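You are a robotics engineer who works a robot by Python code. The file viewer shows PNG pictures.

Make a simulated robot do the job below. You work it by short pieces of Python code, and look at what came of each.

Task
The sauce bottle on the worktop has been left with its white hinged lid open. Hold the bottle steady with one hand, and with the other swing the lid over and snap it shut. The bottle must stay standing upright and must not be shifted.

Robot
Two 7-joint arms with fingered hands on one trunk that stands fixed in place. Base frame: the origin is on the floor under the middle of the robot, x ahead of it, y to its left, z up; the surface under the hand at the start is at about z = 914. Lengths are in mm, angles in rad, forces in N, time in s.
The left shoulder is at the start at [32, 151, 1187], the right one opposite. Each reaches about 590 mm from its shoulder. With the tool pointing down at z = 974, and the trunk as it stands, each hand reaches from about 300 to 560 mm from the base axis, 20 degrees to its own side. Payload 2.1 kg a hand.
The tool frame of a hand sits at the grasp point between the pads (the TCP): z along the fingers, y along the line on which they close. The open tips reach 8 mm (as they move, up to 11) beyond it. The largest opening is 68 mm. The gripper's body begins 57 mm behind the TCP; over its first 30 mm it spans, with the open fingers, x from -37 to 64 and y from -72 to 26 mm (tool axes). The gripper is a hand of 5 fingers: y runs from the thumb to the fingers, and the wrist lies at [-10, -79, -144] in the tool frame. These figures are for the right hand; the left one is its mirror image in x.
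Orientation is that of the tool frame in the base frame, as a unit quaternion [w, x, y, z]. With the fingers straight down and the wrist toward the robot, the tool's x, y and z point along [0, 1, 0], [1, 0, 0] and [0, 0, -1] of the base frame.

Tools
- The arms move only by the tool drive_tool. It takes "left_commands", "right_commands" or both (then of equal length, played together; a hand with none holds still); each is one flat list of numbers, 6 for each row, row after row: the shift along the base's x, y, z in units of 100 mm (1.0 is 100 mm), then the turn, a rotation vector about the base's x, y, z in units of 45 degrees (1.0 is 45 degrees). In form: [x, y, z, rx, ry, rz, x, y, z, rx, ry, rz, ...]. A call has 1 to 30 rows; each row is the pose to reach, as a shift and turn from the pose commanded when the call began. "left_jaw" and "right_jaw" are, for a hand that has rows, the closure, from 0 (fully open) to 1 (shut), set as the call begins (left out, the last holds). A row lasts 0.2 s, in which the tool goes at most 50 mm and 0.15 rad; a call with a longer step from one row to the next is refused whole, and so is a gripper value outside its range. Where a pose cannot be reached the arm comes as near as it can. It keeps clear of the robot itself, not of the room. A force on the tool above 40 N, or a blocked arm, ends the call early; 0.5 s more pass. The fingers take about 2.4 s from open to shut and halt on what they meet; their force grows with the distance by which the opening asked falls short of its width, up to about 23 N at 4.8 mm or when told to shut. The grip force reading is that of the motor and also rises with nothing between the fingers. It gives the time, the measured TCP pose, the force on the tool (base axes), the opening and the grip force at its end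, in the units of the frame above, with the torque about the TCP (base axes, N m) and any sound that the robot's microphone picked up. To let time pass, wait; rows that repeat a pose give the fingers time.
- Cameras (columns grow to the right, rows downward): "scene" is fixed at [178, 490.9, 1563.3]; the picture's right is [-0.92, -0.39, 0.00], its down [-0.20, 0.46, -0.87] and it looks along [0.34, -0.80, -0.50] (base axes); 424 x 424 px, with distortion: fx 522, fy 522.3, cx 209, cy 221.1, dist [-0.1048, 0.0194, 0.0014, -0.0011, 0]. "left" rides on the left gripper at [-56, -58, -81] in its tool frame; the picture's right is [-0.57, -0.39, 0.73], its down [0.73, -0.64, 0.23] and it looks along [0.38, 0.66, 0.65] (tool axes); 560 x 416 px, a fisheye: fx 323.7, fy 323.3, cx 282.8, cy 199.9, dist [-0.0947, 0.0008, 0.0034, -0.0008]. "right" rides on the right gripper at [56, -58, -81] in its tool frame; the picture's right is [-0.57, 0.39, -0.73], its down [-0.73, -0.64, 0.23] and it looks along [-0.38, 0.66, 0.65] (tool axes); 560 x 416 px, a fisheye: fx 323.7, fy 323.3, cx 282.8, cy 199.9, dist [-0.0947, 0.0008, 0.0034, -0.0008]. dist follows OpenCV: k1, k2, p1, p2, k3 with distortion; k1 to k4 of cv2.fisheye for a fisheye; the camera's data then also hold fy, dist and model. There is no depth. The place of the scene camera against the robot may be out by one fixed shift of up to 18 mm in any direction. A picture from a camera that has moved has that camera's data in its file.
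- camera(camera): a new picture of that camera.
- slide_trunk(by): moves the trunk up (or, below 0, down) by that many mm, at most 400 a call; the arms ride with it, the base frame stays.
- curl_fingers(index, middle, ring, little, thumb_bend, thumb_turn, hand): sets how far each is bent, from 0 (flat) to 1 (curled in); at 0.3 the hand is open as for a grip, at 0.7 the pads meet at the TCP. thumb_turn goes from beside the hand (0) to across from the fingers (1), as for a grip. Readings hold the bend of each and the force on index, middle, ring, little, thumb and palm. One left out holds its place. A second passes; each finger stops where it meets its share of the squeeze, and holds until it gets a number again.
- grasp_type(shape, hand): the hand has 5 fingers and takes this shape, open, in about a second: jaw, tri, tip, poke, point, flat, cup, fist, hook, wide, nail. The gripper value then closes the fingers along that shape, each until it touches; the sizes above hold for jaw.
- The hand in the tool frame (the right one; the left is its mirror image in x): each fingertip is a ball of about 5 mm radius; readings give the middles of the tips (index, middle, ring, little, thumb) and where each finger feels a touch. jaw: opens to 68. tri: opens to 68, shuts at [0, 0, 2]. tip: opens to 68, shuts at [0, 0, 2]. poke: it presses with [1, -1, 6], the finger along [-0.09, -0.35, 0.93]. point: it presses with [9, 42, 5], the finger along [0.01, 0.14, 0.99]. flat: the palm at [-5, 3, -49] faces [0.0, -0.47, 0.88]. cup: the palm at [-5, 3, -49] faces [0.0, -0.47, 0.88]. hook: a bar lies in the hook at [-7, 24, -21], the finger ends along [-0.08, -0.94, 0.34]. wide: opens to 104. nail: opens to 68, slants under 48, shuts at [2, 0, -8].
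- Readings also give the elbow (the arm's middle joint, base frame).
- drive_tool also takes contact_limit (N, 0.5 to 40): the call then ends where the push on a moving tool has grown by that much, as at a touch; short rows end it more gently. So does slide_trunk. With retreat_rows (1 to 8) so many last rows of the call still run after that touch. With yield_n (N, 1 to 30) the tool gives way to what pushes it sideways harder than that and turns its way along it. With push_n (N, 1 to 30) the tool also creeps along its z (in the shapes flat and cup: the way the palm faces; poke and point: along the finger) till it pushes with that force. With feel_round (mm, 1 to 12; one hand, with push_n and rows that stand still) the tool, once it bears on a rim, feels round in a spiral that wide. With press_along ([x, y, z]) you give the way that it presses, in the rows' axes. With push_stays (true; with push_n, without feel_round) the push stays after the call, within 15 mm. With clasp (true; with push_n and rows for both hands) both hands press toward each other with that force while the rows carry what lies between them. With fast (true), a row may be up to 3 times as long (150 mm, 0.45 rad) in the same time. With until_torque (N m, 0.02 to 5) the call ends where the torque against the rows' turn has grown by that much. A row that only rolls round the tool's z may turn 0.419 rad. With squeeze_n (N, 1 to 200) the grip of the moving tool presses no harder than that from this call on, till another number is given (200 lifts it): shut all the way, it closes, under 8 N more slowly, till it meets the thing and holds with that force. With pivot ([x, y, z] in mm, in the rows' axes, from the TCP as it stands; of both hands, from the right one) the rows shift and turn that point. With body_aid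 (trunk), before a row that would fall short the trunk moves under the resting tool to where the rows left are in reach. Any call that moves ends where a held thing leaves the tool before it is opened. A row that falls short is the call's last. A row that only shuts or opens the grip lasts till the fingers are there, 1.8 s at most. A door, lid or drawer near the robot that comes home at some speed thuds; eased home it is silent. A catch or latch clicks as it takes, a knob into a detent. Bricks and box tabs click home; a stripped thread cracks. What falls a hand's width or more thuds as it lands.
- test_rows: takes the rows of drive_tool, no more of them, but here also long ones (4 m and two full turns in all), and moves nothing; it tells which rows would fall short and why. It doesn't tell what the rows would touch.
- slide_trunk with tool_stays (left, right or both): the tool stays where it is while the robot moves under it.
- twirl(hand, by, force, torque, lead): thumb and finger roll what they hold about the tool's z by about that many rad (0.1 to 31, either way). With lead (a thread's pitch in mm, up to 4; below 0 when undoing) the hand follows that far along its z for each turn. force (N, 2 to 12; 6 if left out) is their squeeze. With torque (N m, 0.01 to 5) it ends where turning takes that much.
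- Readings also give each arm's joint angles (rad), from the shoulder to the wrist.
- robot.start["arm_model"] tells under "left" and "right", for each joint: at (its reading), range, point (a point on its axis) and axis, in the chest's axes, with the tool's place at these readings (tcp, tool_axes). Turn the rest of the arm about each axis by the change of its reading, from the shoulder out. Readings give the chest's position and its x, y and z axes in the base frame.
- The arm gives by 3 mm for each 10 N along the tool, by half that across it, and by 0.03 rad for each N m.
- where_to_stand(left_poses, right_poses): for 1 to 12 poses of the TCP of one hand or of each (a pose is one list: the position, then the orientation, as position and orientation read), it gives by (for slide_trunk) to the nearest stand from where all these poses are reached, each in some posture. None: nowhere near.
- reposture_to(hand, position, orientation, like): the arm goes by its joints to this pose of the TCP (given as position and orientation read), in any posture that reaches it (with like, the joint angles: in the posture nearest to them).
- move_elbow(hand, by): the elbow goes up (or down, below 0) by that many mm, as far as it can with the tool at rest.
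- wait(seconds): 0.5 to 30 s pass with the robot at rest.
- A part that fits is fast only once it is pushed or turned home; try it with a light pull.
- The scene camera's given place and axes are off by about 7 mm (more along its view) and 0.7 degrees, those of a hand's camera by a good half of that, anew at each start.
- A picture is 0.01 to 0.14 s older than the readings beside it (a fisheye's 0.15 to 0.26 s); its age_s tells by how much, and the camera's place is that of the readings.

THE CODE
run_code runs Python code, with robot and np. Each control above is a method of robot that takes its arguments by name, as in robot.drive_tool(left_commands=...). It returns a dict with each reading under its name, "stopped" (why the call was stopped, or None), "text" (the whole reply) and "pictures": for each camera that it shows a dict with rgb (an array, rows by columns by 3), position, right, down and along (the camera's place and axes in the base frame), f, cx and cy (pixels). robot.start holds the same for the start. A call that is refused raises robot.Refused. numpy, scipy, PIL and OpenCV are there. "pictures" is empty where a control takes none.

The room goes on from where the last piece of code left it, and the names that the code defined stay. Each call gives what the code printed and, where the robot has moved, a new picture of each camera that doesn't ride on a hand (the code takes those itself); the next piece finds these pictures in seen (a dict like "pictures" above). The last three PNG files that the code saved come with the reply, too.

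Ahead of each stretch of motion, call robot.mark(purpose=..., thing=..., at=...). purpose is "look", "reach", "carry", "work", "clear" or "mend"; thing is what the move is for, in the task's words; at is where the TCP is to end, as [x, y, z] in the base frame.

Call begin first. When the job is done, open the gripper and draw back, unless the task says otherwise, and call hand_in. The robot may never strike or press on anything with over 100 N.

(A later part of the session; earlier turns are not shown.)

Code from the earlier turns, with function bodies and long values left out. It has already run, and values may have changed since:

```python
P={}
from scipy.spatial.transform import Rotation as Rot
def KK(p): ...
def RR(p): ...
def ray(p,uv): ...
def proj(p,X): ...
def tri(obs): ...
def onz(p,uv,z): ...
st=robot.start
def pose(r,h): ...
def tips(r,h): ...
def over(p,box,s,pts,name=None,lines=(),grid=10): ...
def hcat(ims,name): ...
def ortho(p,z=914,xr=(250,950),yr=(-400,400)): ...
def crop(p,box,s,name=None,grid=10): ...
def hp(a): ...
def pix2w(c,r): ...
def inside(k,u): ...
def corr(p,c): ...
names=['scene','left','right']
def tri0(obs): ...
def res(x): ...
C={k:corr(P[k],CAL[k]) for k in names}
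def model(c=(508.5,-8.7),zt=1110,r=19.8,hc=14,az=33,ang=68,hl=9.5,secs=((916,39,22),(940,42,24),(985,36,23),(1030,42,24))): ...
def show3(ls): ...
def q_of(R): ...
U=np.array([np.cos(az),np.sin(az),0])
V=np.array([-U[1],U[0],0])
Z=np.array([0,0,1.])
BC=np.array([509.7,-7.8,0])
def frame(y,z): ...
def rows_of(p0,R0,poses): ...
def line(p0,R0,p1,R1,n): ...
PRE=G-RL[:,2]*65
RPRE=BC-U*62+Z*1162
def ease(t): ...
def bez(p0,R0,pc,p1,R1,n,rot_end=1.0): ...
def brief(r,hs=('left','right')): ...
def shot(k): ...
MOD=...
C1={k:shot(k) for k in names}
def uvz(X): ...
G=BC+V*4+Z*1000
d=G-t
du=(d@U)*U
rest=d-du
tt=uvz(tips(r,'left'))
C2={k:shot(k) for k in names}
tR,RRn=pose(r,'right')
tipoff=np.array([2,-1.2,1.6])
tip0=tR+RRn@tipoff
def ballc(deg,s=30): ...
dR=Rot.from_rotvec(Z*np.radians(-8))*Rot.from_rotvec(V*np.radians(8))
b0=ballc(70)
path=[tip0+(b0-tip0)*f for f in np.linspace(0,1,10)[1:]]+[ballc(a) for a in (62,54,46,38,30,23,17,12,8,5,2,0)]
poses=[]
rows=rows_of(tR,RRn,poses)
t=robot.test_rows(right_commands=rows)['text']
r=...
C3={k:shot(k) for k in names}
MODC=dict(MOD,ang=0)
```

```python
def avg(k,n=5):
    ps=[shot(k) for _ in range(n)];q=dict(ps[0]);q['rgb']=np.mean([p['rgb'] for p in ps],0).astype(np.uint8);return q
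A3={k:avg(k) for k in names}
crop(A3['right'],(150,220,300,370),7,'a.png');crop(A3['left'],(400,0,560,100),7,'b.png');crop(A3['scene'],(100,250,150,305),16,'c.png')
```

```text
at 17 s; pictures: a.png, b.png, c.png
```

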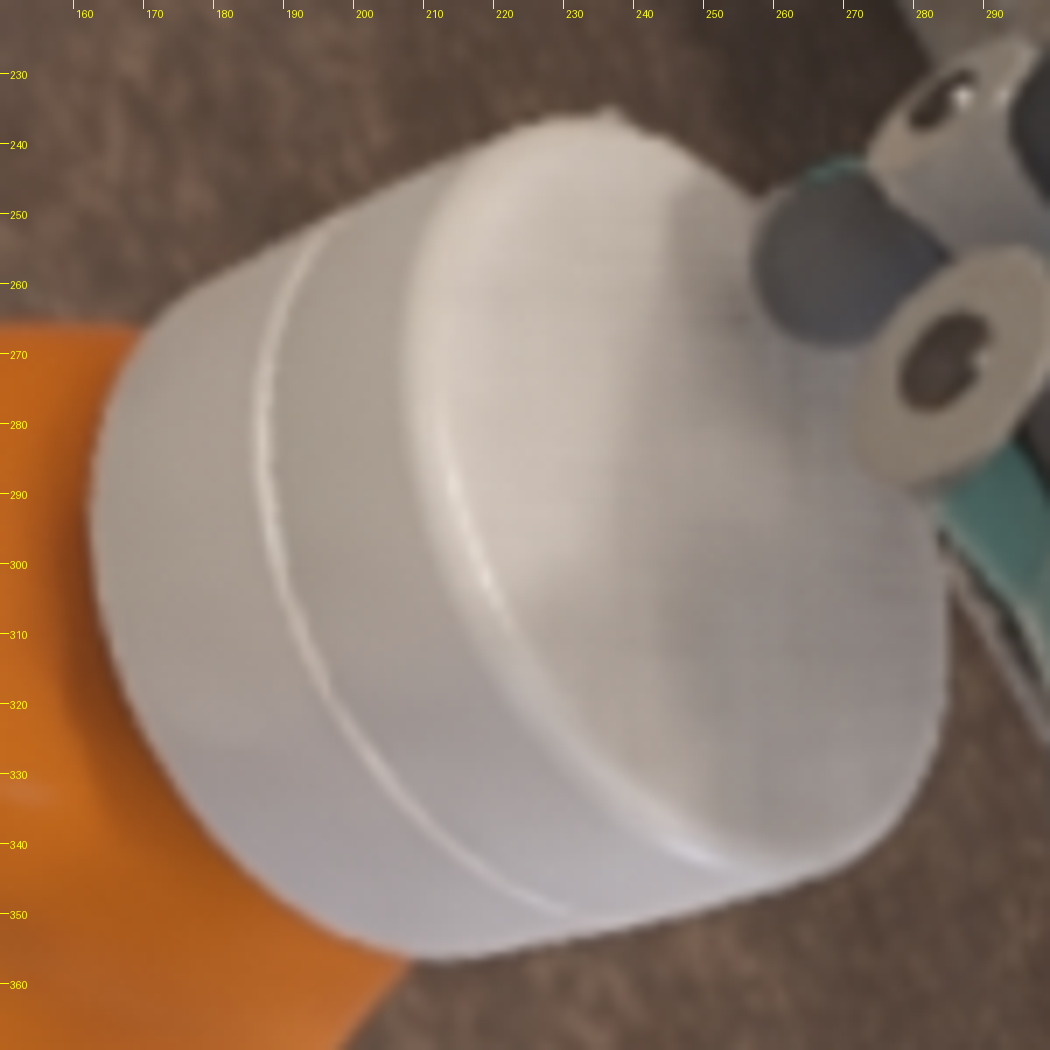

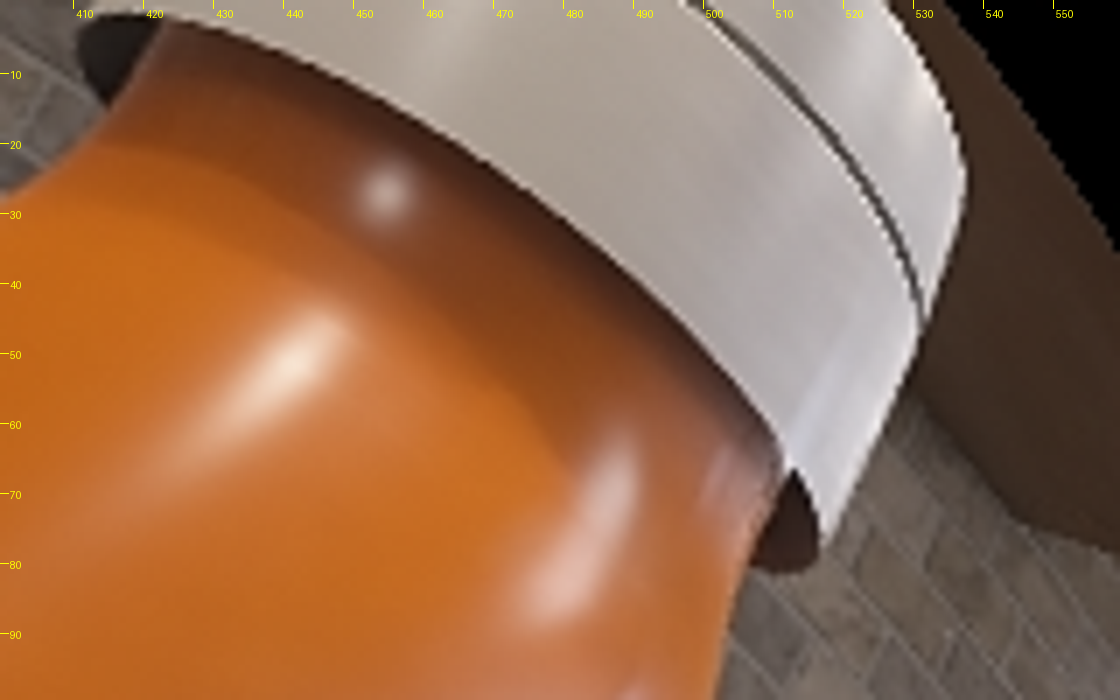

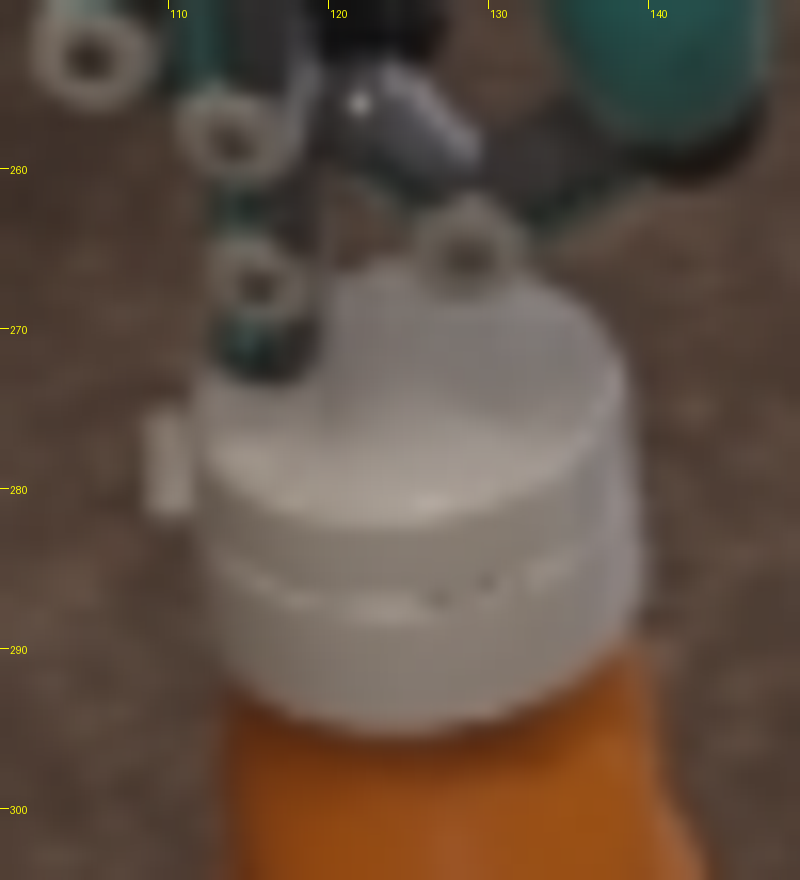

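```python
tR,RRn=pose(r,'right');tL,RLn=pose(r,'left')
endR=tR-U*85-V*35+Z*75
Rp=bez(tR,RRn,tR+Z*50,endR,RRn,7)
robot.mark(purpose='clear',thing='white hinged lid',at=[float(v) for v in endR])
r=robot.drive_tool(right_commands=rows_of(tR,RRn,Rp),left_commands=[0.]*42,left_jaw=0)
print(r['stopped'],r['left_width'],r['left_finger forces'],r.get('heard'),uvz(tips(r,'left')))
if r['stopped'] is None and r['left_width']>64:
    endL=tL+V*125+Z*40
    robot.mark(purpose='clear',thing='sauce bottle',at=[float(v) for v in endL])
    r=robot.drive_tool(left_commands=rows_of(tL,RLn,bez(tL,RLn,tL+V*70+Z*5,endL,RLn,9)))
    brief(r)
A4={k:avg(k) for k in names}
hcat([over(C['scene'],(90,240,175,400),6,[],lines=model(**MOD)),over(A4['scene'],(90,240,175,400),6,[],lines=model(**MODC))],'a.png')
over(A4['left'],(280,60,560,400),4,[],'b.png',grid=40)
over(A4['right'],(0,120,300,416),3,[],'c.png',model(**MODC),grid=40)
```

```text
None 64.6 [0.1, 0.0, 0.1, 0.0, 0.0, 0.0] None [[  39.     1.5 1003.1]
 [  40.4    1.4  991.5]
 [  39.6    5.7  981.3]
 [  38.7   20.6  973.2]
 [ -38.     1.7  999.6]]
stopped None t 21.6
  left_position [439.7, 102.0, 1040.6]
  left_orientation [0.575, 0.358, 0.666, -0.311]
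  left_ft_force [0.0, -0.3, -0.5]
  left_torque [-0.03, -0.04, 0.0]
  left_width 64.6
  left_gripper_force 0.0
  left_shape jaw
  left_bend [0.3, 0.3, 0.3, 0.29, 0.34, 0.98]
  left_finger forces [0.1, 0.0, 0.0, 0.1, 0.1, 0.1]
  left_fingertips [[-3.9, 38.0, 1.6], [7.6, 39.5, 3.4], [18.3, 38.7, 0.6], [28.5, 37.9, -12.9], [-0.1, -38.9, 1.5]]
  left_joint angles [0.349, 0.579, -0.403, 1.861, 0.251, -0.44, 1.888]
  left_elbow [109.3, 259.9, 1012.9]
  right_position [470.9, -78.3, 1201.7]
  right_orientation [0.091, 0.528, 0.832, 0.147]
  right_ft_force [-0.7, 0.3, -0.2]
  right_torque [0.01, 0.01, -0.03]
  right_width 0.0
  right_gripper_force 0.1
  right_shape poke
  right_bend [0.71, 0.93, 0.95, 0.96, 1.0, 1.0]
  right_finger forces [0.0, 0.1, 0.0, 0.0, 0.0, 0.1]
  right_fingertips [[2.1, -2.4, 0.6], [-6.0, -2.4, -31.5], [-16.1, -4.6, -36.6], [-25.0, -6.1, -40.8], [5.1, -4.7, -27.5]]
  right_joint angles [1.691, 0.604, -1.091, 1.45, -1.957, 1.162, -2.745]
  right_elbow [225.6, -256.8, 1209.7]
  left joints allow a turn about the tool's z of [2.094, -2.967]
  trunk travel left (down, up) [-427.0, 477.0]
  chest position [16.7, 0.7, 1188.2]
at 22 s; pictures: scene, a.png, b.png, c.png
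```

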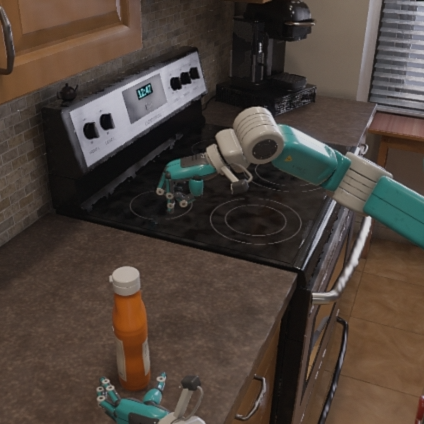

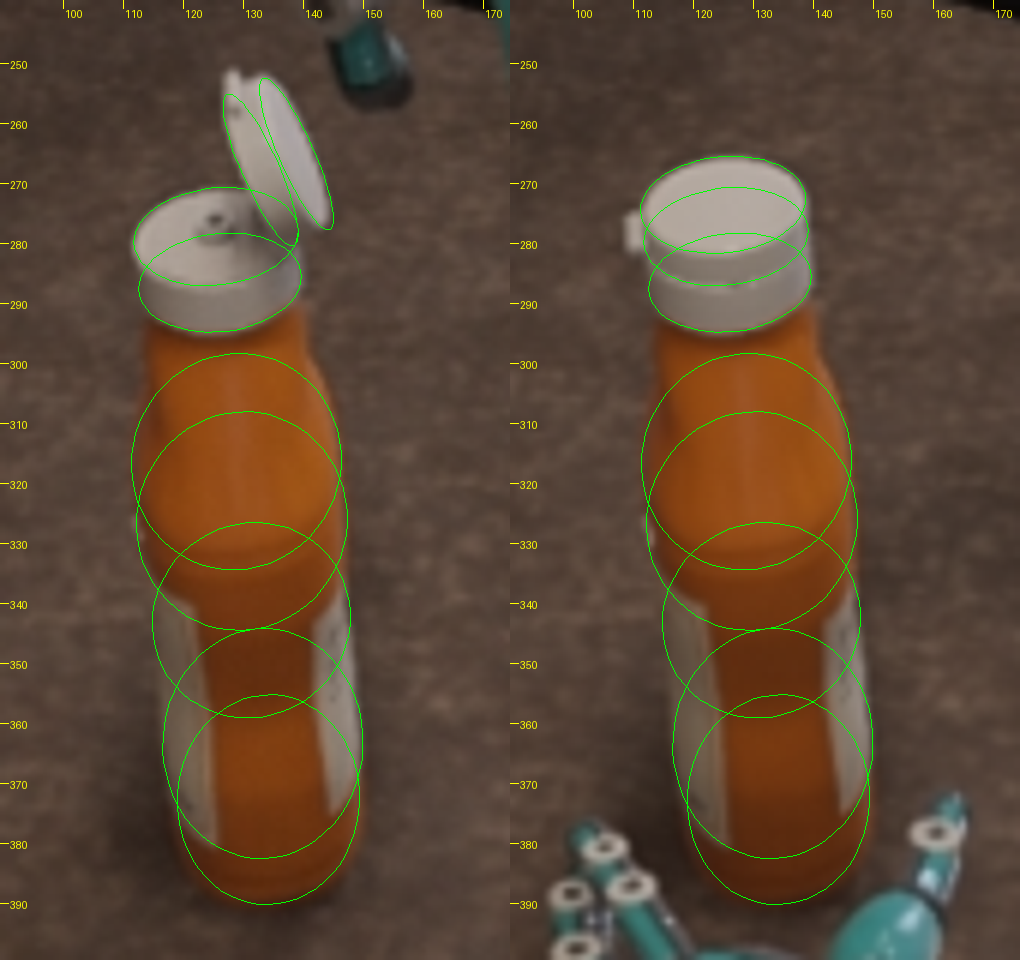

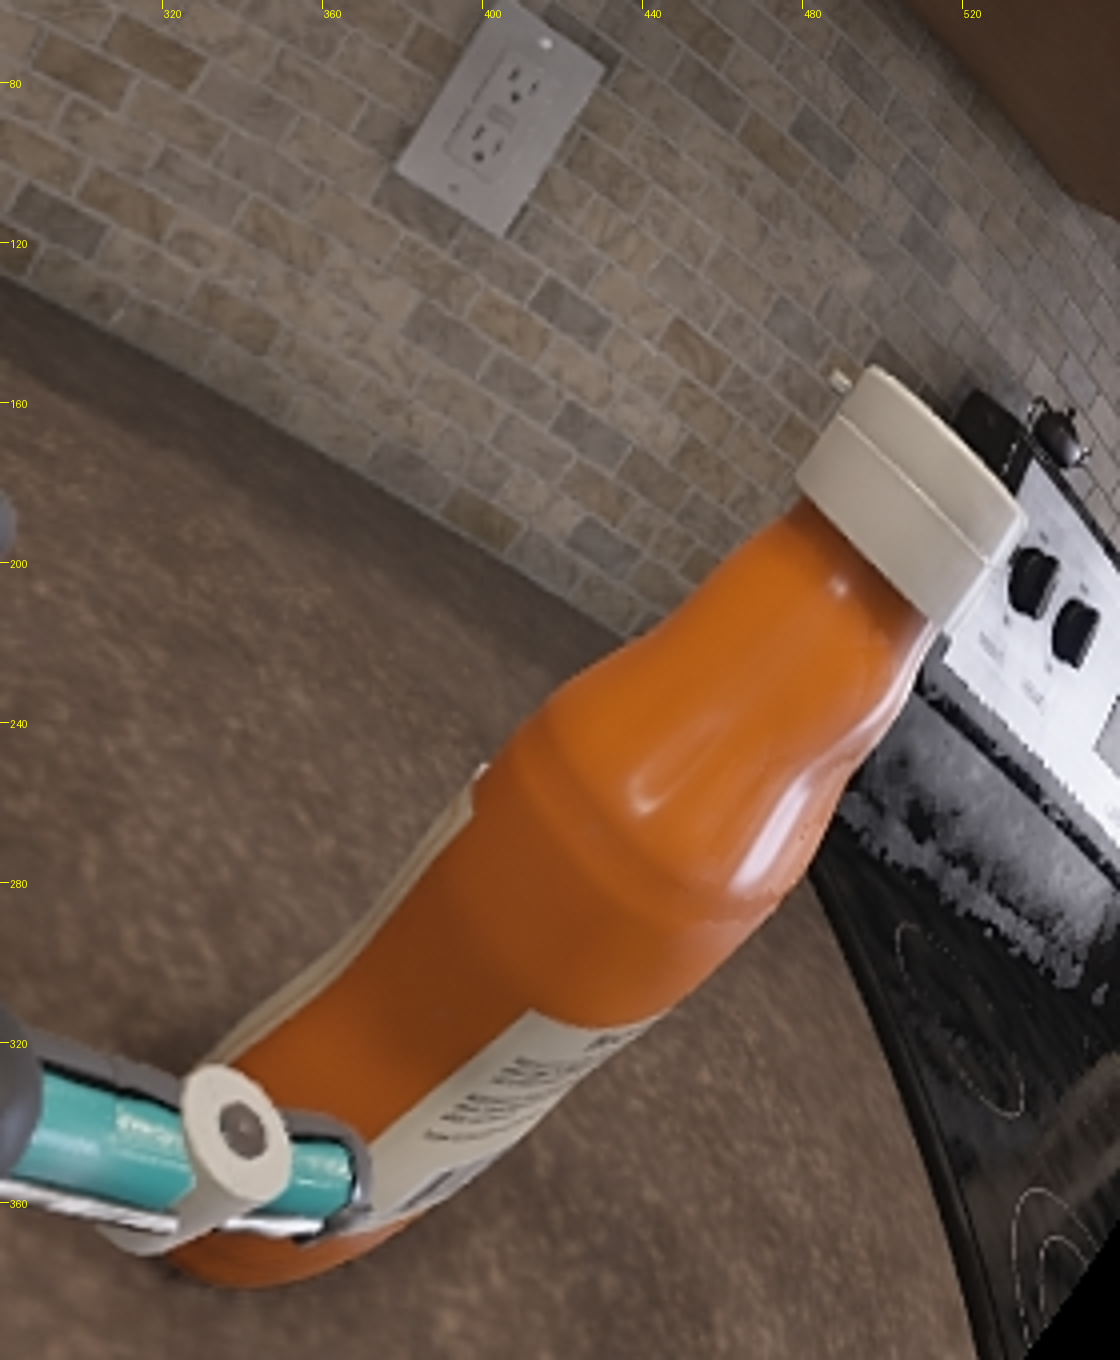

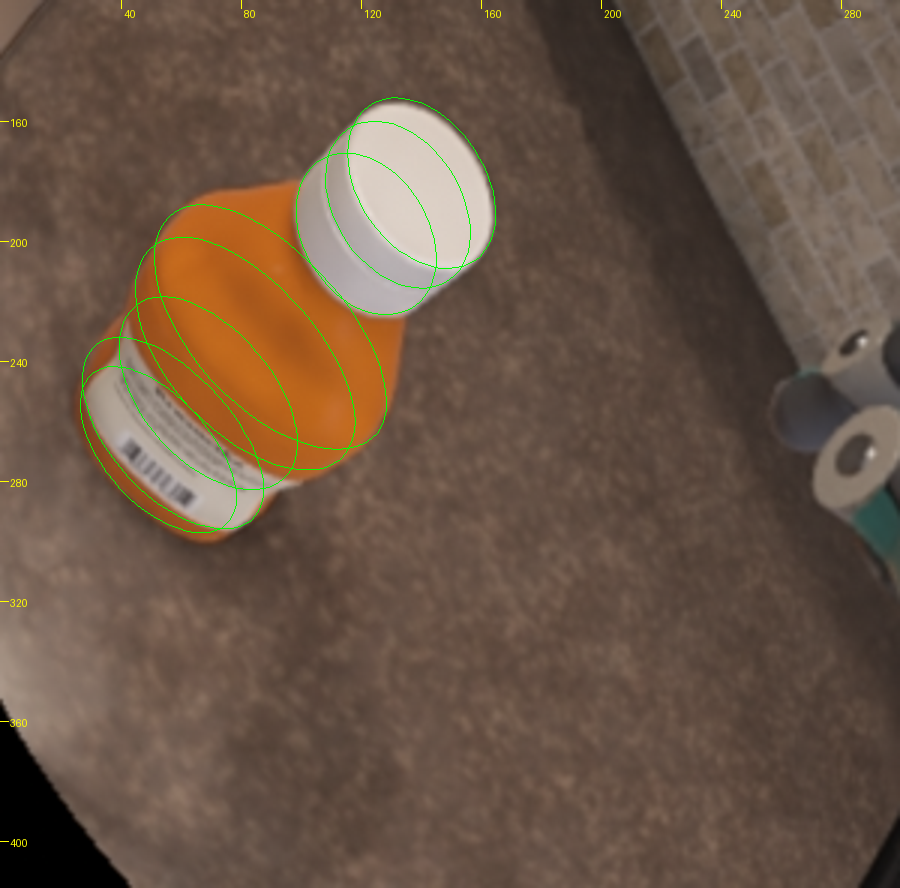

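Request:
hand_in()

```text
Handed in.
```

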